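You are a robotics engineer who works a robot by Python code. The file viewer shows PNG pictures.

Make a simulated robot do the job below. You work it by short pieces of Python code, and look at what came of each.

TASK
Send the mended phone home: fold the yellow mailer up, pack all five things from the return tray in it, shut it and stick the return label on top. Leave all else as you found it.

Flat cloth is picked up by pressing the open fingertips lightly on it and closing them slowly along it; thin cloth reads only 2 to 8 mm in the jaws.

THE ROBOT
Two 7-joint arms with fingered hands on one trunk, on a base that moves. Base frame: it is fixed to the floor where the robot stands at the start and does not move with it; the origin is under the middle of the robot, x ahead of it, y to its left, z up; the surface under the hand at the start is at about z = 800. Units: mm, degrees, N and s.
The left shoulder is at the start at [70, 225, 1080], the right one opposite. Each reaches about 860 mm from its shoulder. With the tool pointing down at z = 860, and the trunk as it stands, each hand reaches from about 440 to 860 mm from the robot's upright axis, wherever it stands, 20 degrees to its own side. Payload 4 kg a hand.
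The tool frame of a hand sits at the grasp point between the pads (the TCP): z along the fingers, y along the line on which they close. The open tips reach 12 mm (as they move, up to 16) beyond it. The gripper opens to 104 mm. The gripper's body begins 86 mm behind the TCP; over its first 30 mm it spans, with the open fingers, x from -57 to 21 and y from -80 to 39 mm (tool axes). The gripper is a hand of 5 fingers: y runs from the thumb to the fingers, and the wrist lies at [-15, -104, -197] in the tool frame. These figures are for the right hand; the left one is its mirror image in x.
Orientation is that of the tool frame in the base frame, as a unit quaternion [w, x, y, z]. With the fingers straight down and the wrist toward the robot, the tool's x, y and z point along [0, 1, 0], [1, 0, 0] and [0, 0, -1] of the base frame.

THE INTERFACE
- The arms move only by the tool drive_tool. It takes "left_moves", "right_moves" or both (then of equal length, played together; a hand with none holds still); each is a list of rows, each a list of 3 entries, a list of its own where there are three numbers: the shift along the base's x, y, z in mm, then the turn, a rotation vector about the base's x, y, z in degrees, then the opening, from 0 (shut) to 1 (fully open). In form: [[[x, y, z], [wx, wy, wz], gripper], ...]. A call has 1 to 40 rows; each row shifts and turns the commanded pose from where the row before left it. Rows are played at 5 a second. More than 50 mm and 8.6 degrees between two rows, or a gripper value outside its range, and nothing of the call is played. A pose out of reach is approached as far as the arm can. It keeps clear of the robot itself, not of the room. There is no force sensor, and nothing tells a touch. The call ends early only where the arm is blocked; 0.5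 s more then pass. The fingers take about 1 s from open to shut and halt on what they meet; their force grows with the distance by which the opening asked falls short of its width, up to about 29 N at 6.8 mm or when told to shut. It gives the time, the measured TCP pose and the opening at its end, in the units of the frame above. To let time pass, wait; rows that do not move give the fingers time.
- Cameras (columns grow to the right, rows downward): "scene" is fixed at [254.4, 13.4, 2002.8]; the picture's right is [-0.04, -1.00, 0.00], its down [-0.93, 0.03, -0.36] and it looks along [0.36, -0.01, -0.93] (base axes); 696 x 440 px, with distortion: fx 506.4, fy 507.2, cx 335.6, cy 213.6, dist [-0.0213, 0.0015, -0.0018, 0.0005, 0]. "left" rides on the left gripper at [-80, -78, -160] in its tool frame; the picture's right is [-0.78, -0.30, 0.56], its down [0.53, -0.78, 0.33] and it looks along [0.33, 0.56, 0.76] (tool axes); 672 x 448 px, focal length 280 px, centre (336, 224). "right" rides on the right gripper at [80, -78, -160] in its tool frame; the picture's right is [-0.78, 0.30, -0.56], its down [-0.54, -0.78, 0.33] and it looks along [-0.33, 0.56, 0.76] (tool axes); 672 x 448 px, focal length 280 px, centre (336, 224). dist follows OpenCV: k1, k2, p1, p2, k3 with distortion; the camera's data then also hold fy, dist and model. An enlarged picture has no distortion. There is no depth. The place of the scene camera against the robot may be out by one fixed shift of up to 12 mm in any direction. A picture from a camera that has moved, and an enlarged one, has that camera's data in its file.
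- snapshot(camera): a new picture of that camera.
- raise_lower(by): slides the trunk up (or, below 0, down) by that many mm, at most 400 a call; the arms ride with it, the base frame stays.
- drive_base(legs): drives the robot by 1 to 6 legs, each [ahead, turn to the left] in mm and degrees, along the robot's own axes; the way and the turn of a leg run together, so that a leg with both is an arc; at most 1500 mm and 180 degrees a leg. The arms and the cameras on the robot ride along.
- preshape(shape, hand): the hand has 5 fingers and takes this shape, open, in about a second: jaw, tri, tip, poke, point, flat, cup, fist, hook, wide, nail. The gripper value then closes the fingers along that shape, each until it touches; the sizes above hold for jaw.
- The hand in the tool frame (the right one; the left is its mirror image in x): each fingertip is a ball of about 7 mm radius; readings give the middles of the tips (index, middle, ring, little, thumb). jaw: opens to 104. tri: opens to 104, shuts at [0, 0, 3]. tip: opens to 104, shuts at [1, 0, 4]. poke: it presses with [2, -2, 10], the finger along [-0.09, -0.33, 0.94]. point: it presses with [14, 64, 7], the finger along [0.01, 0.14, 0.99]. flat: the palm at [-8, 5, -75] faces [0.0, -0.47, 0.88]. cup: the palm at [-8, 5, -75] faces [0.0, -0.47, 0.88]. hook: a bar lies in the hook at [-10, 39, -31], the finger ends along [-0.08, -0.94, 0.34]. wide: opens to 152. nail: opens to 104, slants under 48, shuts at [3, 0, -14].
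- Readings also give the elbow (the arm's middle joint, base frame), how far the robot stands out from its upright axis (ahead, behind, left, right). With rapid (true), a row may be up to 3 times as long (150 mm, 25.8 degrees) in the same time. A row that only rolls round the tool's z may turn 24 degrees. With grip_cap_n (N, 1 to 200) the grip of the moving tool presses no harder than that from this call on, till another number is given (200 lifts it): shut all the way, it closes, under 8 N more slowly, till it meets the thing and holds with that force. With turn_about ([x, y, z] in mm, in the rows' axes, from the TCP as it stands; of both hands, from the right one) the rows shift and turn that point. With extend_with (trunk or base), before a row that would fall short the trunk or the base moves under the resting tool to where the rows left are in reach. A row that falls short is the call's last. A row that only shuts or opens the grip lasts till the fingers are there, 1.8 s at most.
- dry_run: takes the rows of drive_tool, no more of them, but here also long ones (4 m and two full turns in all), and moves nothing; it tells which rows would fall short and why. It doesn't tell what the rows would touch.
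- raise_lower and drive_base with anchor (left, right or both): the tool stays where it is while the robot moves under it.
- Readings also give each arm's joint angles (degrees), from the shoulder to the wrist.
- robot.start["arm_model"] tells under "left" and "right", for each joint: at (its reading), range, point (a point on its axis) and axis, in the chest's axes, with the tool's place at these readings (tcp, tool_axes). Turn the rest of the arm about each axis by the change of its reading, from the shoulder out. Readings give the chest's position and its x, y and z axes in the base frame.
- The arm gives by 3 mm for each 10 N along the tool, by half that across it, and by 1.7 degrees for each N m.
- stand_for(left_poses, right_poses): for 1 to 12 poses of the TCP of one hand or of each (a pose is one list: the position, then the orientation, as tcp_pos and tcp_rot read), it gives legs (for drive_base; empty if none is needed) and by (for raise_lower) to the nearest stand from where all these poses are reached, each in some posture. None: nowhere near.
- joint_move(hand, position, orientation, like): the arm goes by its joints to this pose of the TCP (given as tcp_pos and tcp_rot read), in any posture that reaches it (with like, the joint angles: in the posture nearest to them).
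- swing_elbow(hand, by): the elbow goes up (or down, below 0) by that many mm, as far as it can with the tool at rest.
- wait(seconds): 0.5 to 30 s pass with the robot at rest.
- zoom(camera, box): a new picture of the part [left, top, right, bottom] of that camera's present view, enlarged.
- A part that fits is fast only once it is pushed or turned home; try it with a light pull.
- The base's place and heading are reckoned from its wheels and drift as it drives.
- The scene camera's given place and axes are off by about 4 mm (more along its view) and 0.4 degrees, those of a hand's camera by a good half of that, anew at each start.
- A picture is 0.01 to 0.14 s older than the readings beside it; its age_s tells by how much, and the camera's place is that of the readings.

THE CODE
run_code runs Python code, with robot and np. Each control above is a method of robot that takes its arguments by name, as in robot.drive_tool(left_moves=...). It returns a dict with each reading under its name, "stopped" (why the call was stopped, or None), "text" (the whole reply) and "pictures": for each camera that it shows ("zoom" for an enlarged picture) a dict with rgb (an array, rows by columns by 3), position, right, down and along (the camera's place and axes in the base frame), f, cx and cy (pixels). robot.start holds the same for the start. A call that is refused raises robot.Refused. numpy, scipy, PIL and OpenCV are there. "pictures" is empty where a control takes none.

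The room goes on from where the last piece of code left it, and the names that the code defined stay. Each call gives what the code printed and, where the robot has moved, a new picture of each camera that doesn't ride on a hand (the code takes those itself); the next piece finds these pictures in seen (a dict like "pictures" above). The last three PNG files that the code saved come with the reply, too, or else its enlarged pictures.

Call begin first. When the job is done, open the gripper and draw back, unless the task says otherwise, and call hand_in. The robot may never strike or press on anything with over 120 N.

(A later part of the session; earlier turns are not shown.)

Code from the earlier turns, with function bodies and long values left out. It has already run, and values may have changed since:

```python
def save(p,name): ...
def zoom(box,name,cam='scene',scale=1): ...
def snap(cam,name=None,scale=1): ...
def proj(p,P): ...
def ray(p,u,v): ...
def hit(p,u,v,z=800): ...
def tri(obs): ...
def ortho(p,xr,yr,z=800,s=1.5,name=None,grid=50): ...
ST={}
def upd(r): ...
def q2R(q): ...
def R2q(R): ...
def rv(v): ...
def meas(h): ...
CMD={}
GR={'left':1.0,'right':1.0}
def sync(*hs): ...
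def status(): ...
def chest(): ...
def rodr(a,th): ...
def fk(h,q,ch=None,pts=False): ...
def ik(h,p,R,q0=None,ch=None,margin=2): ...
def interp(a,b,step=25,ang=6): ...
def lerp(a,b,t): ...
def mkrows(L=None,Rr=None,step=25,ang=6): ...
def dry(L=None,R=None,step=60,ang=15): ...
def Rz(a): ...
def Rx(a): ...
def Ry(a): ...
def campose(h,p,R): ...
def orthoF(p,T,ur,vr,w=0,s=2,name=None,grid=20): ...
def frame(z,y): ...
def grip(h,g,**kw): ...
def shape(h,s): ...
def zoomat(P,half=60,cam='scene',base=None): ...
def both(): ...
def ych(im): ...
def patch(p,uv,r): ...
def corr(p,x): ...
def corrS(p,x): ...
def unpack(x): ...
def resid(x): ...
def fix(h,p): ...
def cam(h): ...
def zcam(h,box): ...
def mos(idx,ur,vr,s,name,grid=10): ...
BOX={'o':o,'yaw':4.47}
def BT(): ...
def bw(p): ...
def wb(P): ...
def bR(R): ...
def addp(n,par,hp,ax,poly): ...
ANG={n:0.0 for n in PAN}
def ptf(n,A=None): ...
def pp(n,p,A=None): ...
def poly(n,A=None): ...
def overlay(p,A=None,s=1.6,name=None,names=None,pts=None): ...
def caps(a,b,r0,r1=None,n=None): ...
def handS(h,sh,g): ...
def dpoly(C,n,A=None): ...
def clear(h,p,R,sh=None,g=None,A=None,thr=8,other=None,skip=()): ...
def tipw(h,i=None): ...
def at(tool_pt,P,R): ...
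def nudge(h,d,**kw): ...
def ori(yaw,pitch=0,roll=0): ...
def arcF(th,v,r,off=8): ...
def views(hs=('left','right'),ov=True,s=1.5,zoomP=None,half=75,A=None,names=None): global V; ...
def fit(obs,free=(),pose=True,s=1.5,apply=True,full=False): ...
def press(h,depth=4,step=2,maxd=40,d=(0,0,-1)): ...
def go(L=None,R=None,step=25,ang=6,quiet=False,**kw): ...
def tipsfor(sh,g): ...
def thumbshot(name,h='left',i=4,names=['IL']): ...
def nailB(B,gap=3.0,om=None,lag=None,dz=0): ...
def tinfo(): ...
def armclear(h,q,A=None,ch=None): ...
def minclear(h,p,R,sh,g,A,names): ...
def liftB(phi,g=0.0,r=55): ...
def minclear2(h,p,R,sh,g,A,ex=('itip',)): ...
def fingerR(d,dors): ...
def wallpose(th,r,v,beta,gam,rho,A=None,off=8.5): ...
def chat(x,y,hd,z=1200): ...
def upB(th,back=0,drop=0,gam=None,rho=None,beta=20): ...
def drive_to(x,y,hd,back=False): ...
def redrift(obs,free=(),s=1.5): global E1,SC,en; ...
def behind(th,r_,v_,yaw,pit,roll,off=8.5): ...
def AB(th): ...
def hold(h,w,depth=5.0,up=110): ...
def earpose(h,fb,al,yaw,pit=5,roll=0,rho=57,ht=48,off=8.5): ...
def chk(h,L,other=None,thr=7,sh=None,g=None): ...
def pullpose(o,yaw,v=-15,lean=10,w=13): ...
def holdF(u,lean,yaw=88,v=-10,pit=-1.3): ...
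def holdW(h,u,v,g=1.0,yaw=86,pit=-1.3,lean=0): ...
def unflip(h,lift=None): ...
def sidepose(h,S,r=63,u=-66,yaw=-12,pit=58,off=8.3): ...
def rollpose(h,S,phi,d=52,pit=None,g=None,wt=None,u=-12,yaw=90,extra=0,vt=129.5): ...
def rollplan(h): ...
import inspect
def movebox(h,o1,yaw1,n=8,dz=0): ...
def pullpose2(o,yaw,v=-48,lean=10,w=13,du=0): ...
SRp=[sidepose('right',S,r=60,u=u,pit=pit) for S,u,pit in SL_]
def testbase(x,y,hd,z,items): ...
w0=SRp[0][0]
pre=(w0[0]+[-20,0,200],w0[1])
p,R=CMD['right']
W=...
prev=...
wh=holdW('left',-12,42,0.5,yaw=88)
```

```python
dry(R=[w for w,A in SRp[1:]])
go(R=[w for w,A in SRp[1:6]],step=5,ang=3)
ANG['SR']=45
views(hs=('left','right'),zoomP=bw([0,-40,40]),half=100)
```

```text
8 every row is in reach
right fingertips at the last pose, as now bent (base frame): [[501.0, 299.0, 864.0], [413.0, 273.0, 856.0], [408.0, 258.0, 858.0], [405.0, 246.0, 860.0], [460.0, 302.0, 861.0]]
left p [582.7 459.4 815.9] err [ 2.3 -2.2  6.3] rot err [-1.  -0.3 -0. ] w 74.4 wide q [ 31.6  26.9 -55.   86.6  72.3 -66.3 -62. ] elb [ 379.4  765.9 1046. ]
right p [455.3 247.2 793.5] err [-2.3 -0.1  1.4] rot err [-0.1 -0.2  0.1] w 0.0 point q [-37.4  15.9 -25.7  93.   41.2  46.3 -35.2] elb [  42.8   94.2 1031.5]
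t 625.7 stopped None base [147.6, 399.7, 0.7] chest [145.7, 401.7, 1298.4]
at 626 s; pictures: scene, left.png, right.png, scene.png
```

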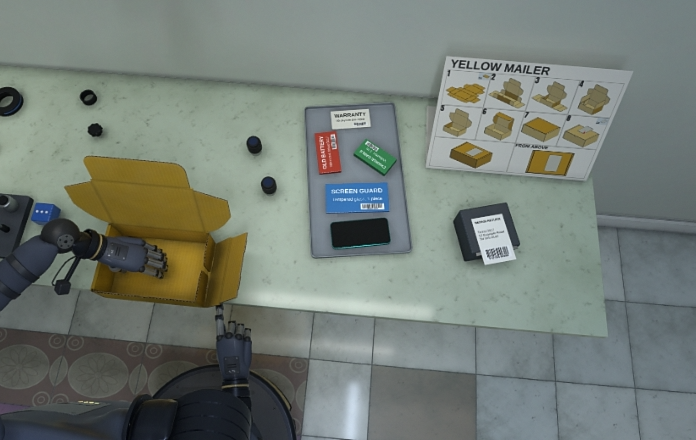

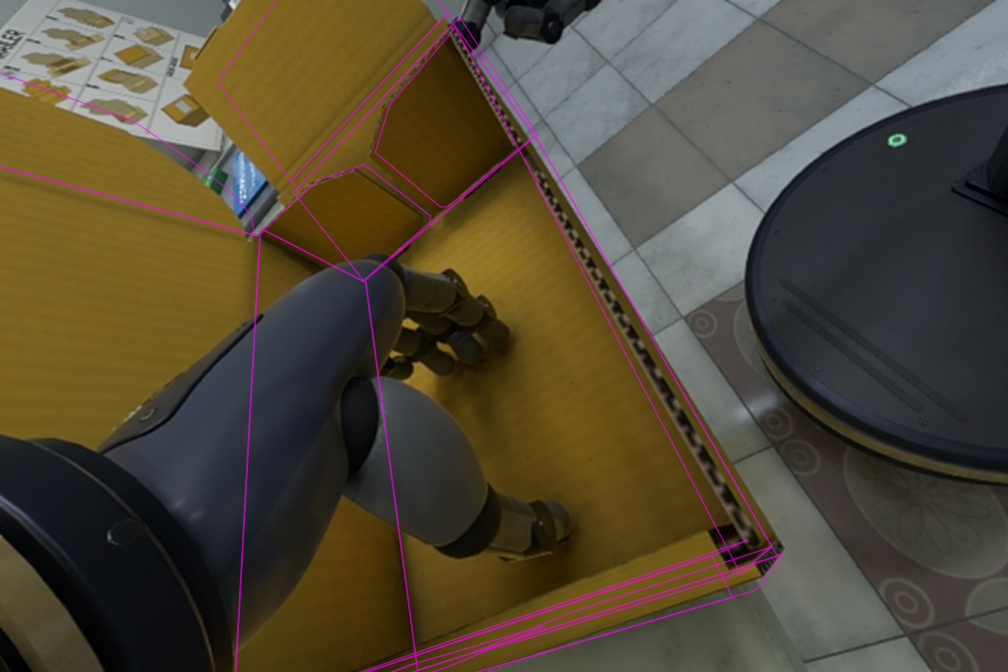

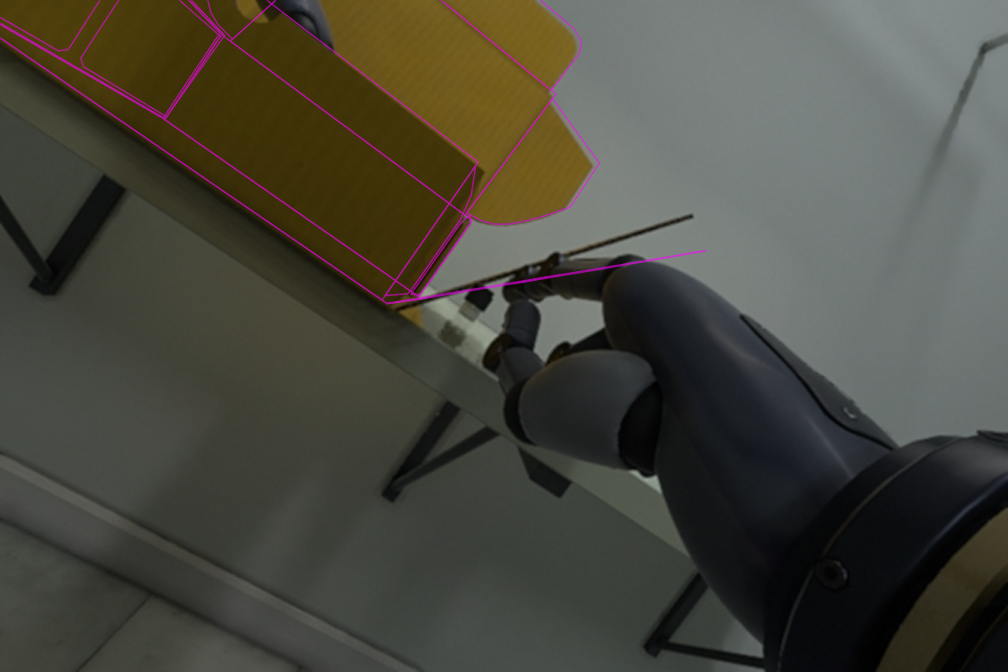

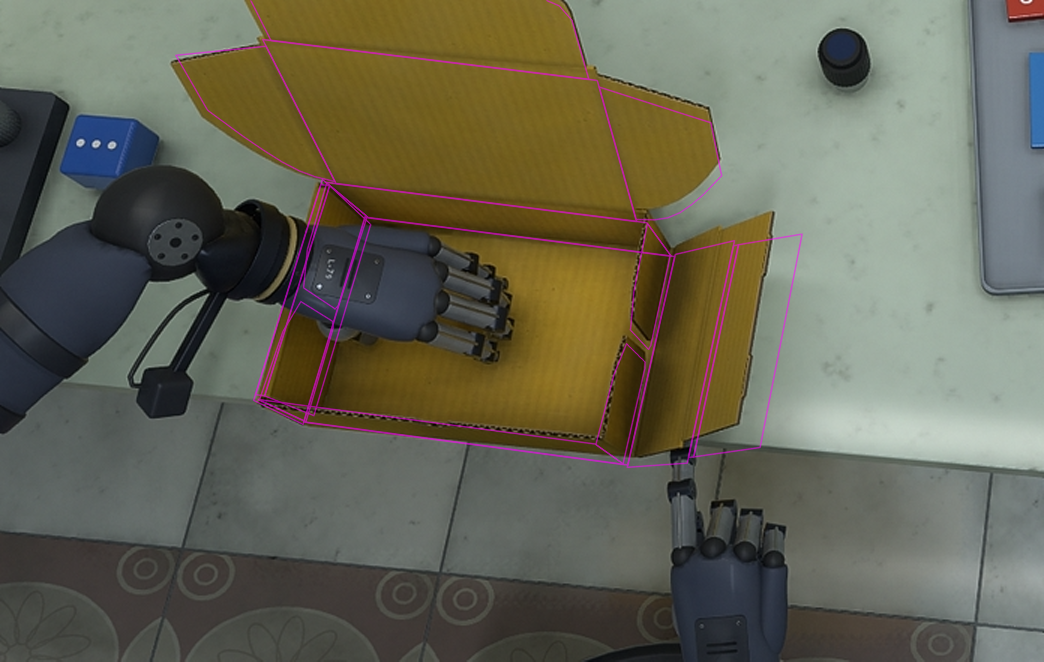

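```python
fit([('scene','IR',(-74,-284),(741,423)),('scene','IR',(74,-284),(773,212)),('scene','base',(-79.3,-120.3),(634,456)),('scene','base',(-79.3,120.3),(303,421)),('right','IR',(-74,-284),(692,215)),('right','base',(-79.3,-120.3),(392,308)),('scene','WR',(306,-110),(595,69))],free=('SR',))
SRp=[sidepose('right',S,r=60,u=u,pit=pit) for S,u,pit in [(60,-60,48),(75,-60,45),(88,-60,45)]]
go(R=[w for w,A in SRp],step=5,ang=3)
ANG['SR']=88
views(hs=('left','right'),zoomP=bw([0,-40,40]),half=100)
```

```text
box [588.7 417.8 802.8] -8.22 shift [ 3.8 -0.4  1.8] {'SR': np.float64(52.3)} res [1.6, 2.4, 1.5, 2.4, 0.9, 1.5, 4.3]
left p [580.8 461.4 813.2] err [ 0.4 -0.2  3.6] rot err [-0.9 -0.3 -0. ] w 73.8 wide q [ 31.6  27.  -55.   86.6  72.3 -66.3 -62.1] elb [ 379.4  765.9 1046. ]
right p [465.2 279.  820.3] err [-1.5 -1.2 -0.1] rot err [-0.   0.1 -0.3] w 0.0 point q [-41.8  10.  -22.  105.5  47.1  29.4 -48.2] elb [  17.3  126.7 1041.7]
t 628.4 stopped None base [147.6, 399.7, 0.7] chest [145.5, 402.2, 1298.7]
at 628 s; pictures: scene, left.png, right.png, scene.png
```

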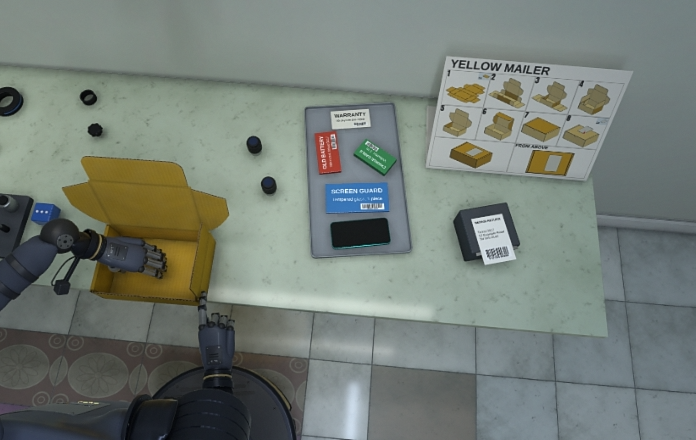

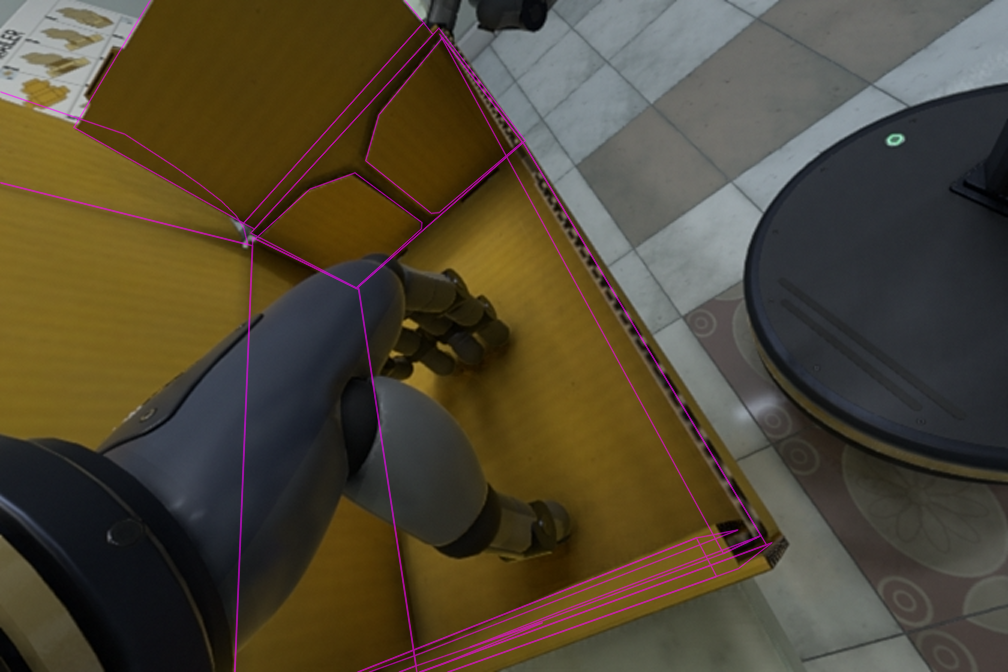

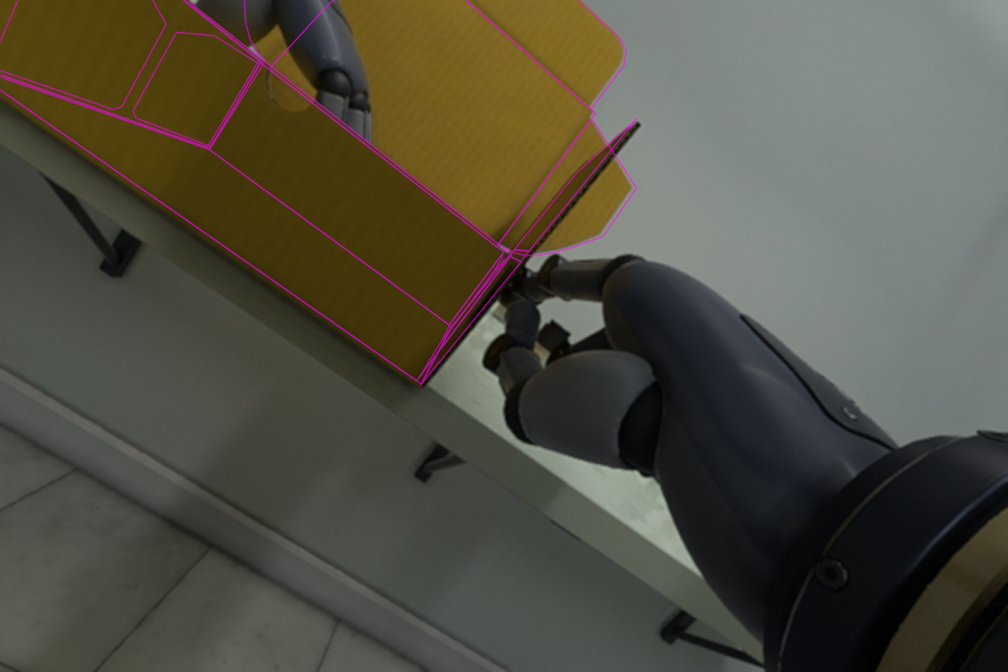

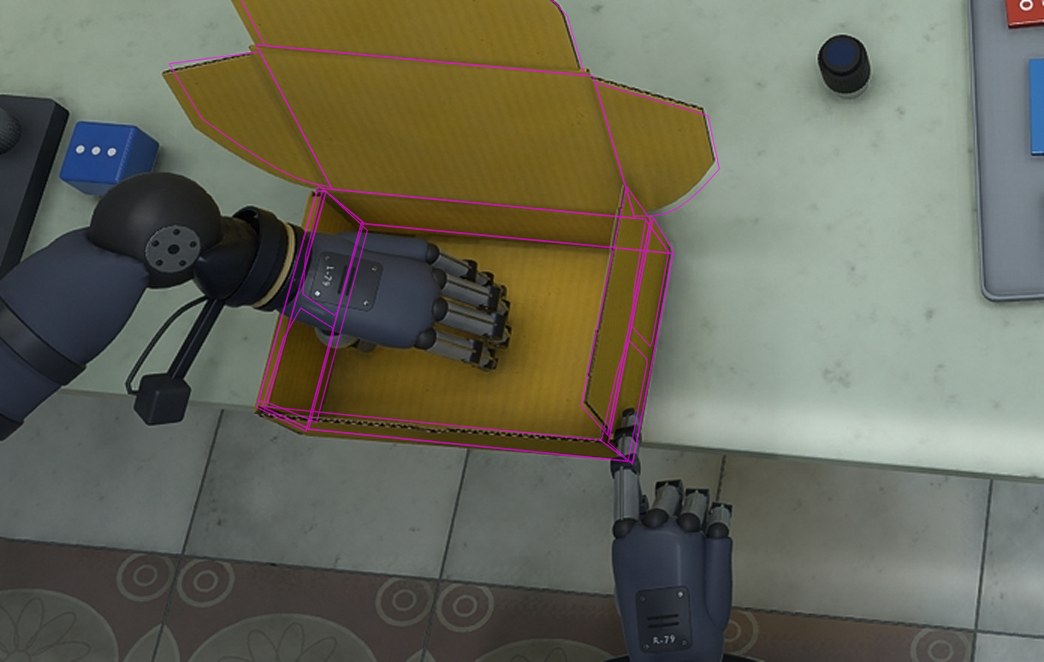

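```python
Lb=[sidepose('right',S,r=60,u=u,pit=pit)[0] for S,u,pit in [(75,-60,45),(60,-60,45),(45,-60,45),(33,-64,45),(30,-110,45)]]
go(R=Lb,step=8,ang=3)
ANG['SR']=51
views(hs=('left','right'),zoomP=bw([0,-40,40]),half=100)
```

```text
left p [583.  460.6 814.9] err [ 2.6 -1.   5.3] rot err [-0.9 -0.3 -0. ] w 74.0 wide q [ 31.6  27.1 -55.   86.6  72.3 -66.4 -62.1] elb [ 379.   766.7 1049.1]
right p [410.7 241.  785.3] err [ 0.  -1.1  1.8] rot err [-0.3 -0.1 -0.2] w 95.9 point q [-44.3  18.8 -25.5  98.1  45.2  42.4 -38.5] elb [  12.3   77.9 1059.1]
t 631.7 stopped None base [147.6, 399.7, 0.7] chest [145.4, 403.1, 1298.1]
at 632 s; pictures: scene, left.png, right.png, scene.png
```

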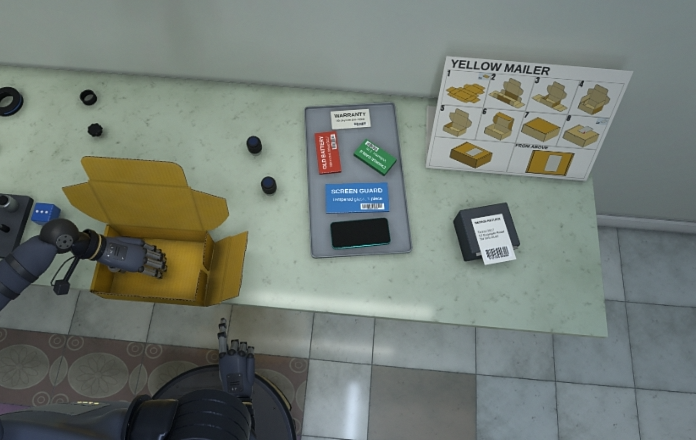

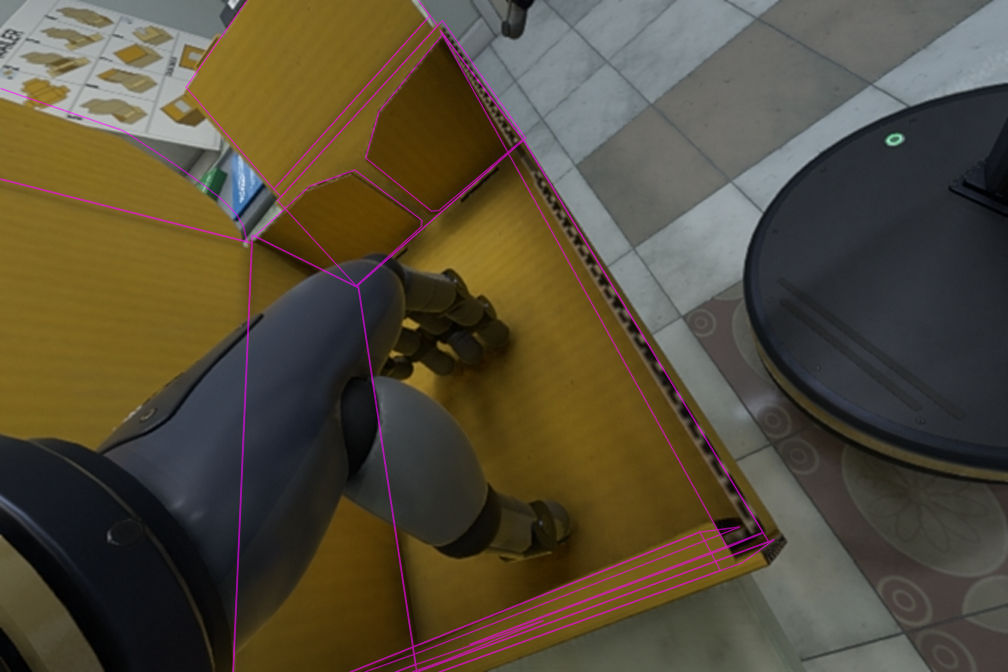

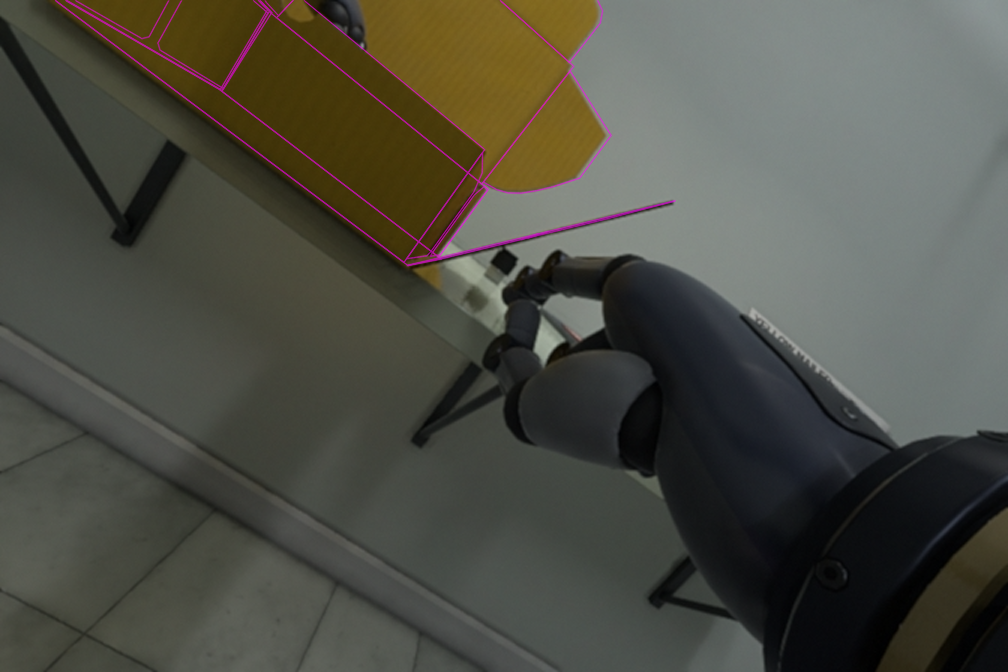

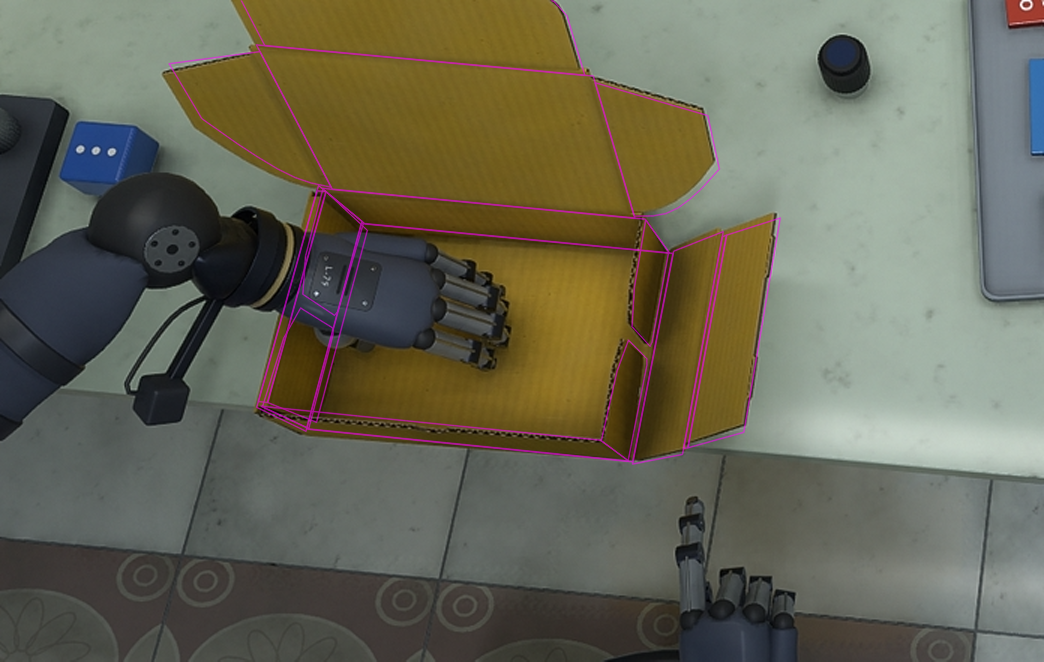

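```python
fit([('scene','IR',(-74,-284),(744,424)),('scene','IR',(74,-284),(774,214)),('scene','base',(-79.3,-120.3),(634,461)),('scene','base',(-79.3,120.3),(301,433)),('right','IR',(-74,-284),(673,203)),('right','base',(-79.3,-120.3),(407,265)),('scene','WR',(306,-110),(591,76)),('scene','WL',(283,180),(163,73)),('left','IR',(74,-284),(186,90))],free=('SR',))
RR=rollplan('right')
w1=RR[0][0]; print(np.round(w1[0]))
Wr=[(np.array([400,120,800.]),ori(25,45)),(np.array([420,90,900.]),ori(55,48)),(w1[0]+Rz(BOX['yaw'])@[0,-40,15],w1[1])]
dry(R=Wr+[w for w,A in RR])
q=ST['right_joint angles']; prev=CMD['right']
for w in Wr:
    for t in (0.33,0.66,1):
        x=lerp(prev,w,t); q,e=ik('right',x[0],x[1],q0=q); print(np.round(x[0]),q.round(),round(e,1),clear('right',x[0],x[1],sh='jaw',g=0.2,thr=20))
    prev=w
for w,A in RR:
    q,e=ik('right',w[0],w[1],q0=q); print(np.round(w[0]),q.round(),round(e,1),clear('right',w[0],w[1],sh='jaw',g=w[2],A=A,thr=3,other=CMD['left']))
```

```text
box [587.2 419.5 802.8] -7.1 shift [-1.4  1.6  1.1] {'SR': np.float64(50.9)} res [2.4, 1.9, 1.1, 2.7, 0.9, 0.5, 3.4, 2.3, 2.1]
[541. 175. 876.]
25 every row is in reach
right fingertips at the last pose, as now bent (base frame): [[554.0, 368.0, 832.0], [569.0, 299.0, 891.0], [584.0, 295.0, 897.0], [596.0, 292.0, 901.0], [547.0, 339.0, 860.0]]
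[407. 202. 789.] [-45.  28. -24.  99.  45.  42. -32.] 0.0 []
[404. 162. 794.] [-46.  38. -24.  99.  45.  45. -24.] 0.0 []
[400. 120. 800.] [-47.  47. -24.  97.  44.  49. -16.] 0.0 []
[407. 110. 833.] [-48.  58. -24. 100.  41.  51.  -9.] 0.0 []
[413. 100. 866.] [-49.  69. -24. 101.  38.  54.  -2.] 0.0 []
[420.  90. 900.] [-49.  80. -23. 101.  35.  60.   4.] 0.0 []
[458. 105. 897.] [-32.  75. -28.  97.  20.  57.  19.] 0.0 []
[497. 120. 894.] [-15.  69. -35.  90.   7.  58.  33.] 0.0 []
[536. 136. 891.] [  0.  63. -41.  81.  -5.  63.  45.] 0.0 []
[541. 175. 876.] [  2.  59. -43.  83.  -7.  58.  44.] 0.0 []
[546. 204. 900.] [  5.  59. -44.  89.  -9.  54.  48.] 0.0 ['IR:idist -7', 'IR:iprox 1', 'IR:itip -1', 'IR:mdist -8', 'IR:mtip 2', 'IR:rdist -1']
[549. 231. 916.] [ 11.  61. -49.  94. -16.  49.  56.] 0.0 ['IR:idist -0', 'IR:itip -0', 'IR:mdist -1', 'IR:mtip 2']
[554. 260. 923.] [ 19.  60. -54.  97. -23.  45.  64.] 0.0 ['IR:idist 2', 'IR:itip 0', 'IR:mdist 2', 'IR:mtip 1']
[559. 288. 921.] [ 26.  57. -60.  98. -31.  42.  73.] 0.0 ['IR:itip 1', 'IR:mtip 0']
[560. 301. 911.] [ 28.  55. -63.  97. -35.  40.  75.] 0.0 ['IR:itip 1', 'IR:mtip 0']
[562. 313. 898.] [ 30.  53. -66.  97. -38.  37.  77.] 0.0 ['IR:itip 1', 'IR:mtip 0']
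[563. 319. 886.] [ 31.  52. -67.  95. -39.  36.  78.] 0.0 ['IR:itip 0', 'IR:mtip 0']
[563. 323. 879.] [ 37.  52. -75.  98. -47.  31.  88.] 0.0 ['SR:ttip 1', 'IR:itip 0', 'IR:mtip 0']
[563. 324. 872.] [ 46.  52. -84. 100. -58.  26. 102.] 0.0 ['SR:ttip 1', 'IR:itip 0', 'IR:mtip 0']
[563. 323. 863.] [ 54.  50. -94. 102. -73.  24. 120.] 0.0 ['SR:ttip 1', 'IR:itip 0', 'IR:mtip 0']
[563. 321. 854.] [ 59.  48. -98. 103. -88.  26. 138.] 0.0 ['SR:thumb 2', 'SR:ttip 1', 'IR:itip 0', 'IR:mtip 0']
[562. 317. 846.] [  61.   46. -100.  102.  -96.   29.  146.] 0.0 ['SR:thumb 2', 'SR:ttip 1', 'IR:itip 0', 'IR:mtip 0', 'IR:rtip 3']
[562. 312. 840.] [  61.   45. -101.  102.  -99.   31.  149.] 0.0 ['SR:thumb 2', 'SR:ttip 1', 'IR:itip 0', 'IR:mtip 0', 'IR:rtip 2']
[561. 308. 836.] [  62.   45. -101.  102. -101.   32.  151.] 0.0 ['SR:thumb 2', 'SR:ttip 1', 'IR:itip 0', 'IR:mtip 0', 'IR:rtip 2']
[561. 305. 834.] [  61.   45. -102.  102. -100.   32.  150.] 0.0 ['SR:thumb 2', 'SR:ttip 1', 'IR:itip 0', 'IR:mtip 0', 'IR:rtip 1']
at 632 s; pictures: scene
```

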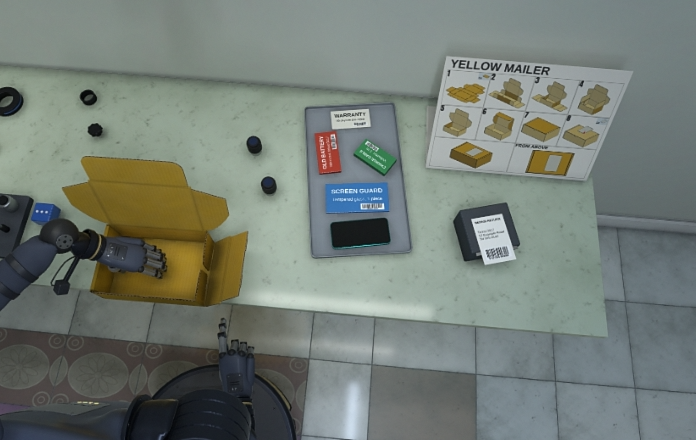

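```python
go(R=[(np.array([385,120,800.]),ori(20,40))],quiet=True)
shape('right','jaw'); grip('right',0.2)
for pit in (35,28,21,14,7):
    go(R=[(np.array([385,60,880.]),ori(15,pit))],quiet=True)
    print(pit,ST['right_joint angles'])
    if ST['right_joint angles'][5]<22: break
status()
```

```text
35 [-67.7, 75.5, -20.4, 119.8, 84.5, 62.4, -36.9]
28 [-67.6, 84.6, -23.3, 124.6, 96.0, 64.0, -40.9]
21 [-66.8, 91.7, -24.7, 128.4, 106.1, 63.3, -43.3]
14 [-64.3, 97.8, -26.1, 131.6, 116.1, 61.0, -45.3]
7 [-59.8, 102.3, -27.5, 134.2, 126.9, 56.2, -48.2]
left p [582.9 460.3 815. ] err [ 2.5 -1.3  5.4] rot err [-0.7 -0.2 -0. ] w 74.1 wide q [ 31.5  26.8 -55.3  85.8  72.4 -65.8 -62.7] elb [ 381.5  764.8 1050.6]
right p [383.9  60.2 879. ] err [-1.1  0.2 -1. ] rot err [-0.3 -0.  -0.1] w 20.2 jaw q [-59.8 102.3 -27.5 134.2 126.9  56.2 -48.2] elb [ 288.8 -145.7 1320.2]
t 640.9 stopped None base [147.6, 399.7, 0.7] chest [145.2, 402.5, 1303.7]
at 641 s; pictures: scene
```

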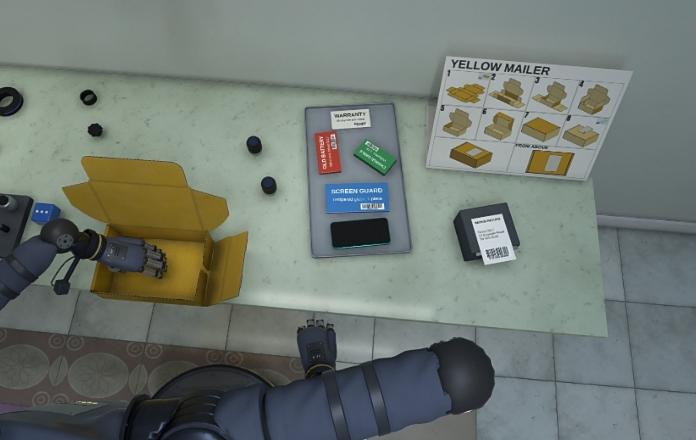

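```python
pt=np.array([470,-30,1000.]); Rt=ori(55,30)
qg,e=ik('right',pt,Rt,q0=[5,30,-20,105,80,-75,-60]); print(qg.round(),e)
dry(R=[(np.array([400,-40,900.]),ori(30,15)),(pt,Rt)])
go(R=[(np.array([400,-40,900.]),ori(30,15)),(pt,Rt)])
try:
    upd(robot.joint_move(hand='right',position=pt.tolist(),orientation=R2q(Rt),like=qg.tolist()))
except robot.Refused as e: print('refused',e)
status()
```

```text
[-24.  29.  53. 104. 104. -91. -72.] 0.002127943037946118
5 every row is in reach
right fingertips at the last pose, as now bent (base frame): [[477.0, -14.0, 1005.0], [489.0, -25.0, 1005.0], [500.0, -37.0, 1009.0], [509.0, -51.0, 1020.0], [460.0, -41.0, 988.0]]
left p [582.8 460.4 815.1] err [ 2.4 -1.2  5.5] rot err [-1.  -0.3 -0.2] w 74.2 wide q [ 31.5  26.8 -55.4  85.7  72.4 -65.7 -62.8] elb [ 381.5  764.8 1050.6]
right p [ 471.4  -29.6 1001.5] err [1.4 0.4 1.5] rot err [ 0.1 -0.  -0. ] w 20.2 jaw q [-42.6 123.5 -47.1 103.9  62.9  75.6   7.6] elb [ 347.7 -101.2 1420. ]
t 643.9 stopped None base [147.6, 399.7, 0.7] chest [145.1, 402.5, 1304.1]
left p [582.8 460.2 815.1] err [ 2.4 -1.4  5.5] rot err [-1.  -0.2 -0.2] w 74.2 wide q [ 31.5  26.8 -55.4  85.8  72.4 -65.8 -62.7] elb [ 381.5  764.8 1050.6]
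right p [ 471.4  -29.3 1001. ] err [1.4 0.7 1. ] rot err [-0.1  0.1 -0.1] w 20.2 jaw q [-23.8  28.3  53.5 104.3 103.7 -91.3 -71.2] elb [ 120.6    4.9 1040.7]
t 648.1 stopped None base [147.6, 399.7, 0.7] chest [145.1, 402.6, 1303.7]
at 648 s; pictures: scene
```

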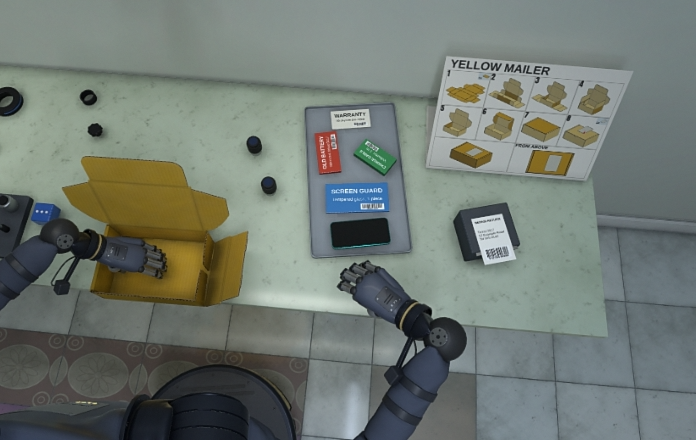

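```python
dry(R=[Wr[2]]+[w for w,A in RR])
go(R=[Wr[2]+(0.2,),RR[0][0]],step=18,quiet=True)
go(R=[x[0] for x in RR[1:5]],step=6,ang=3)
ANG.update({k:RR[4][1][k] for k in ('SR','PR','IR')})
views(hs=('left','right'),zoomP=bw([0,-60,40]),half=75)
```

```text
20 every row is in reach
right fingertips at the last pose, as now bent (base frame): [[557.0, 324.0, 829.0], [574.0, 322.0, 829.0], [590.0, 320.0, 833.0], [606.0, 320.0, 845.0], [559.0, 287.0, 832.0]]
left p [581.5 461.  815.6] err [ 1.1 -0.6  6. ] rot err [-0.9 -0.2 -0.2] w 74.0 wide q [ 31.5  26.8 -55.4  85.7  72.4 -65.8 -62.8] elb [ 381.5  764.8 1050.6]
right p [558.7 286.7 919.8] err [-0.1 -1.2 -1.4] rot err [-0.1 -0.2  0.1] w 52.2 jaw q [ -0.3  13.7   5.1  96.8  90.3 -87.2 -81.8] elb [240.1  96.9 982.1]
t 657.0 stopped None base [147.6, 399.7, 0.7] chest [145.2, 402.3, 1303.6]
at 657 s; pictures: scene, left.png, right.png, scene.png
```

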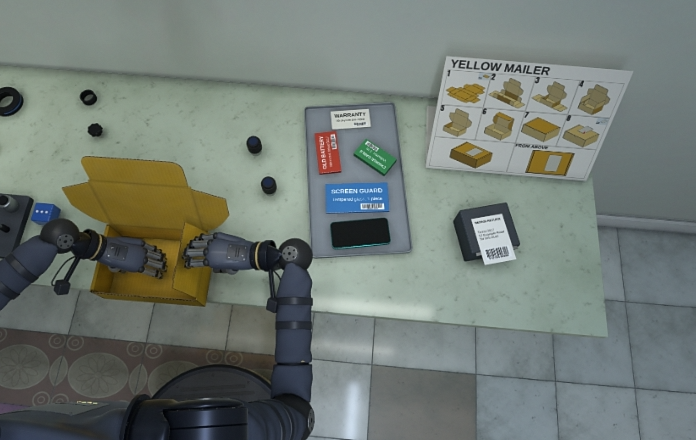

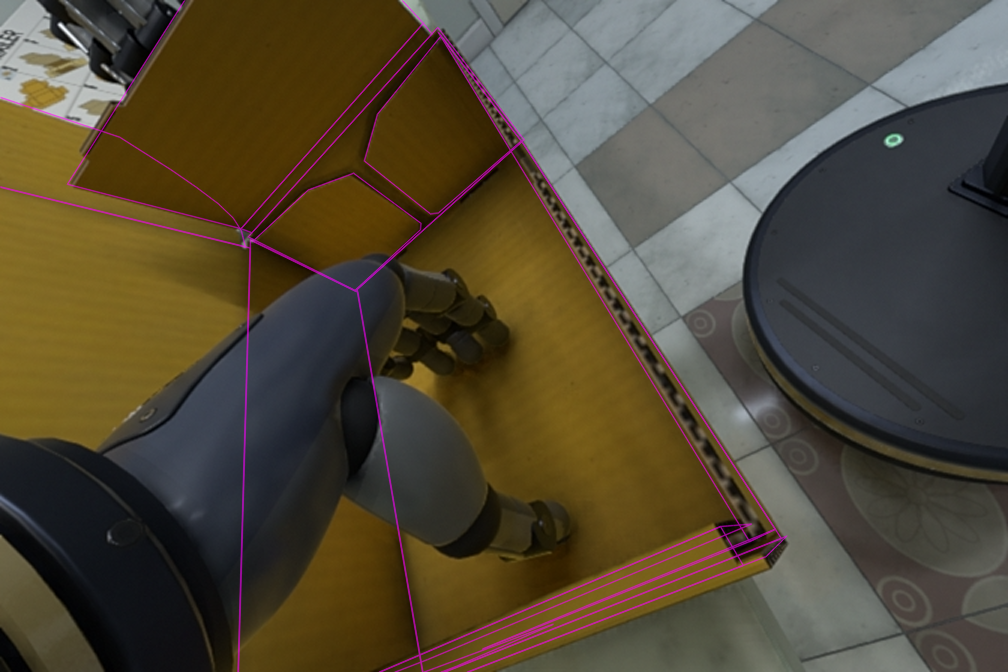

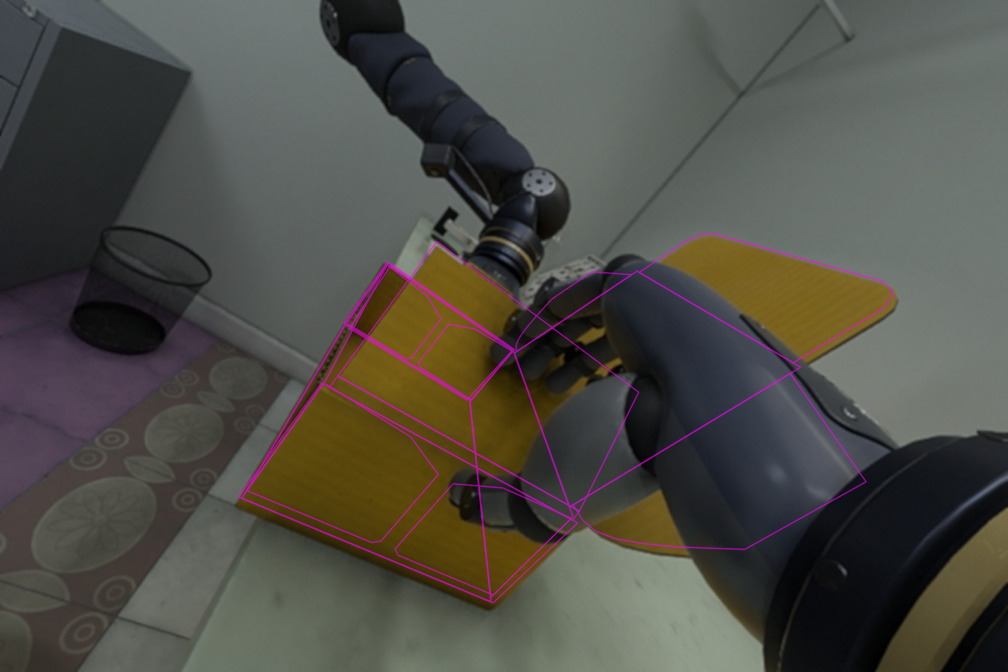

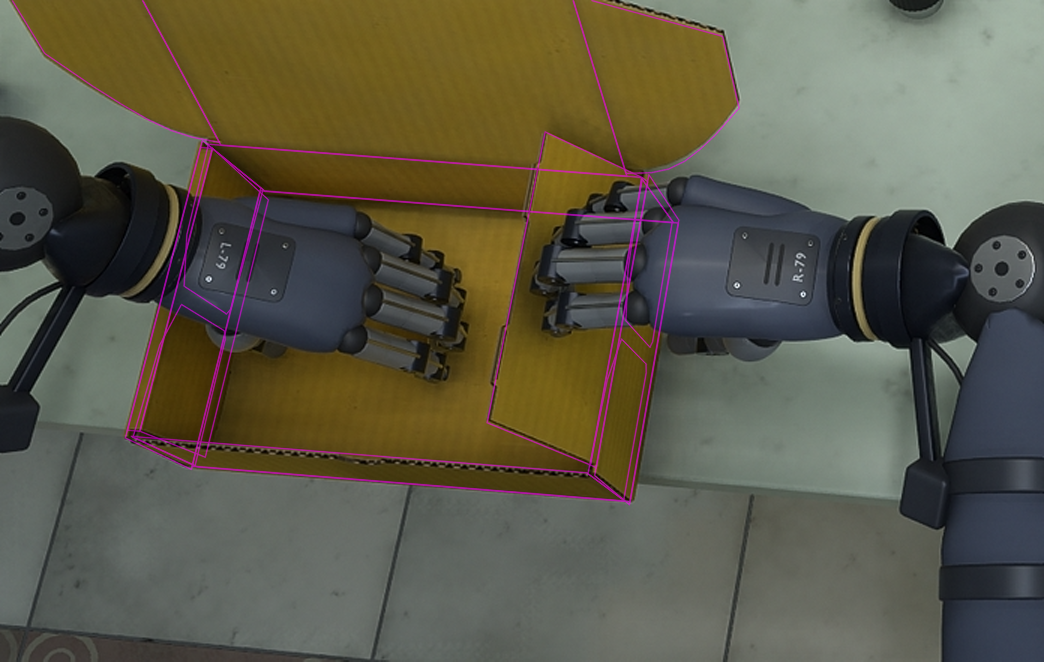

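```python
go(R=[x[0] for x in RR[5:9]],step=5,ang=3)
ANG.update({k:RR[8][1][k] for k in ('SR','PR','IR')})
views(hs=('left','right'),zoomP=bw([0,-60,40]),half=60)
```

```text
left p [581.8 461.3 815.6] err [ 1.4 -0.3  6. ] rot err [-0.9 -0.3 -0.2] w 74.4 wide q [ 31.5  26.8 -55.4  85.7  72.4 -65.8 -62.7] elb [ 381.5  764.8 1050.6]
right p [563.  321.8 879.1] err [-0.2 -1.5  0. ] rot err [-0.  -0.  -0.1] w 61.4 jaw q [  1.3  14.8  -6.   97.2  78.4 -78.7 -77.3] elb [246.8  95.3 983.2]
t 660.3 stopped None base [147.6, 399.7, 0.7] chest [145.0, 402.8, 1303.7]
at 660 s; pictures: scene, left.png, right.png, scene.png
```

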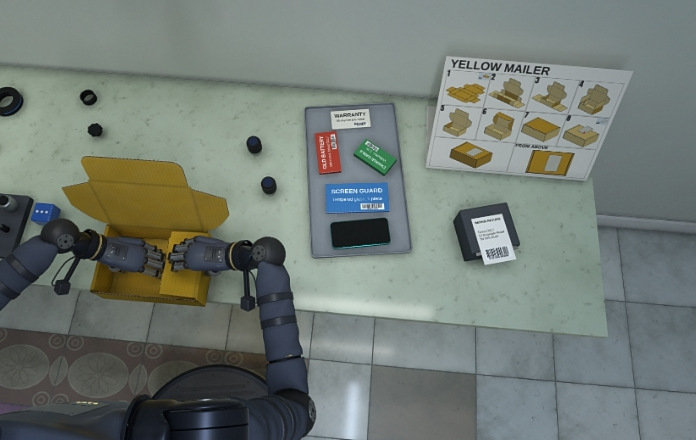

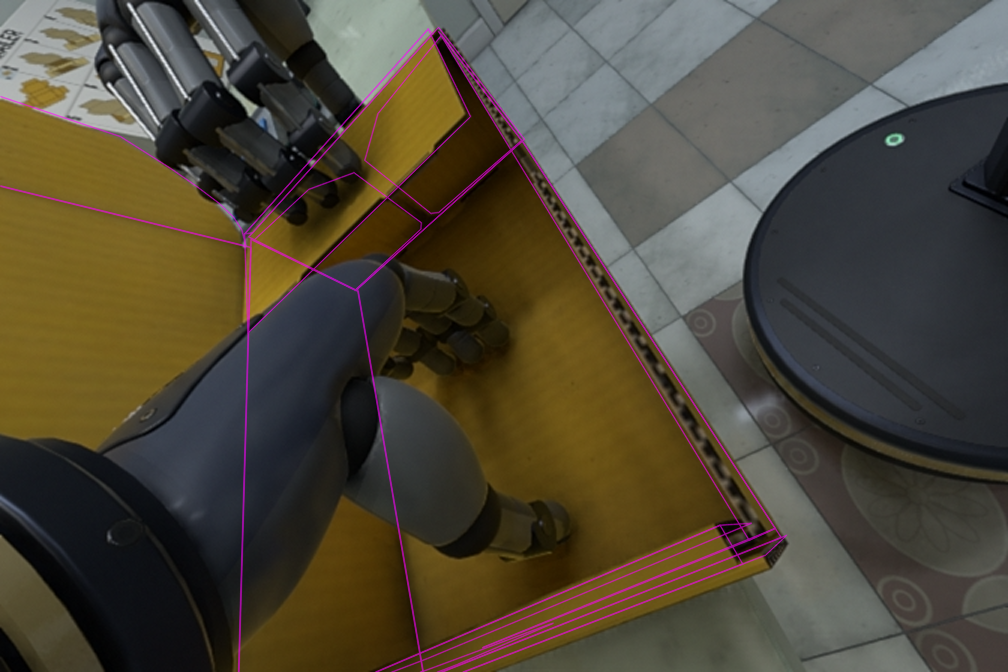

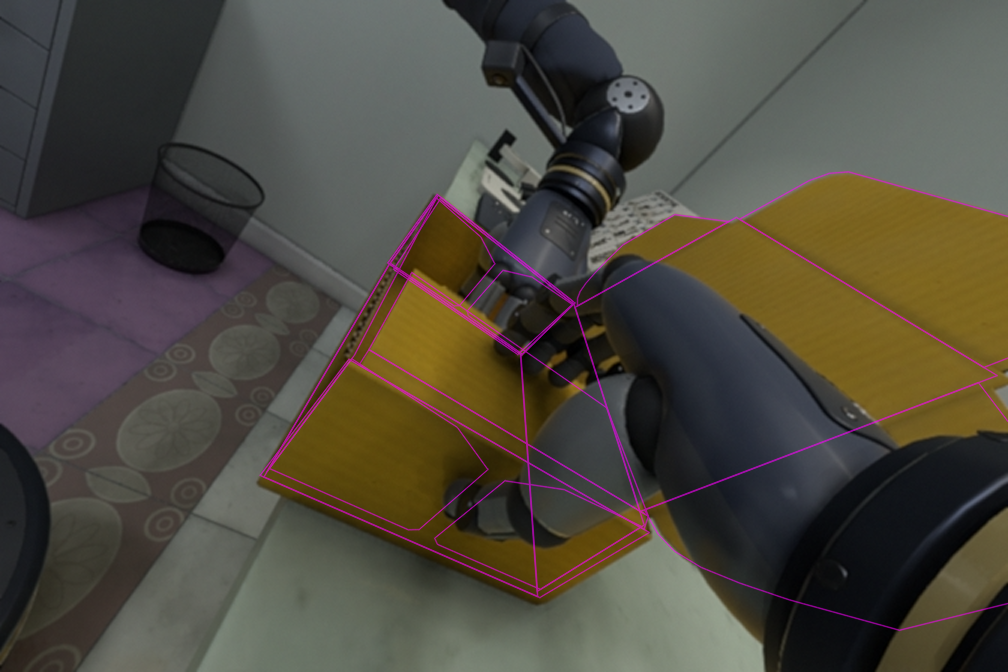

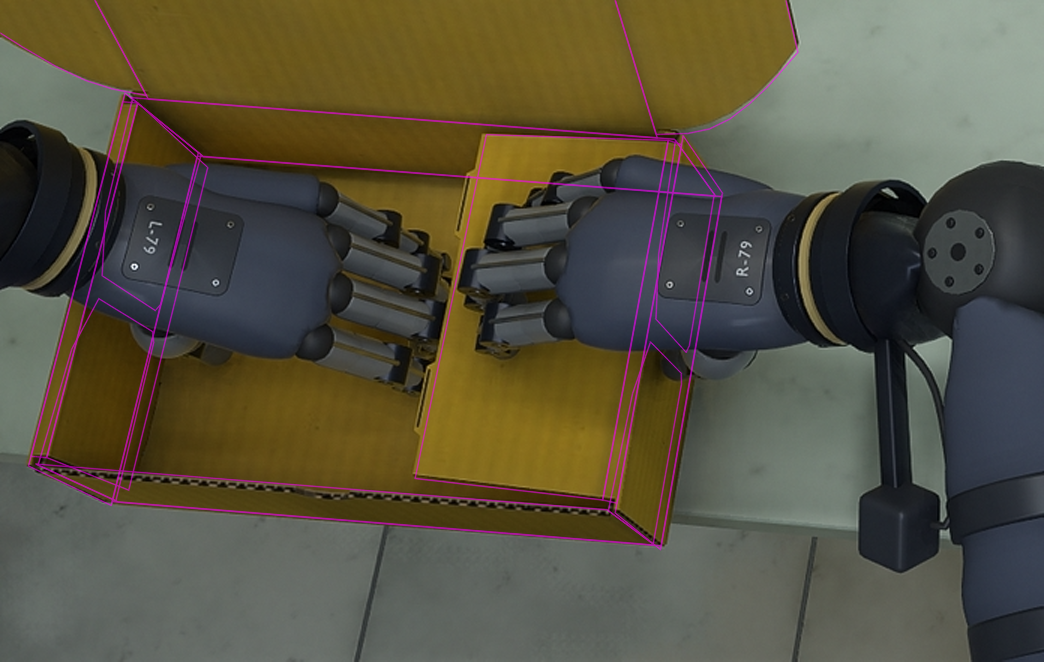

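```python
for w,A in RR[8:13]: print(round(minclear('left',*meas('left'),'wide',0.5,A,['IR']),1),end=' ')
go(R=[x[0] for x in RR[9:14]],step=4,ang=3)
ANG.update({k:RR[13][1][k] for k in ('SR','PR','IR')})
print(np.round([wb(t) for t in tipw('right')],1))
views(hs=('left','right'),zoomP=bw([0,-80,40]),half=50)
```

```text
25.6 16.9 20.1 37.0 56.7 left p [581.7 461.  815.8] err [ 1.3 -0.6  6.2] rot err [-0.9 -0.3 -0.2] w 74.2 wide q [ 31.5  26.8 -55.4  85.7  72.4 -65.8 -62.7] elb [ 381.5  764.8 1050.6]
right p [562.  311.5 840.3] err [ 0.2 -0.9  0.8] rot err [-0.3  0.2 -0.1] w 32.9 jaw q [  7.8  17.1 -20.5 101.2  50.1 -82.6 -57.5] elb [281.6  88.5 992.2]
t 663.6 stopped None base [147.6, 399.7, 0.7] chest [144.9, 402.3, 1303.7]
[[ -17.9  -90.9   34.7]
 [   0.2  -87.8   34.7]
 [  15.2  -88.7   37.7]
 [  30.9  -88.    48.8]
 [ -13.1 -128.6   36.9]]
at 664 s; pictures: scene, left.png, right.png, scene.png
```

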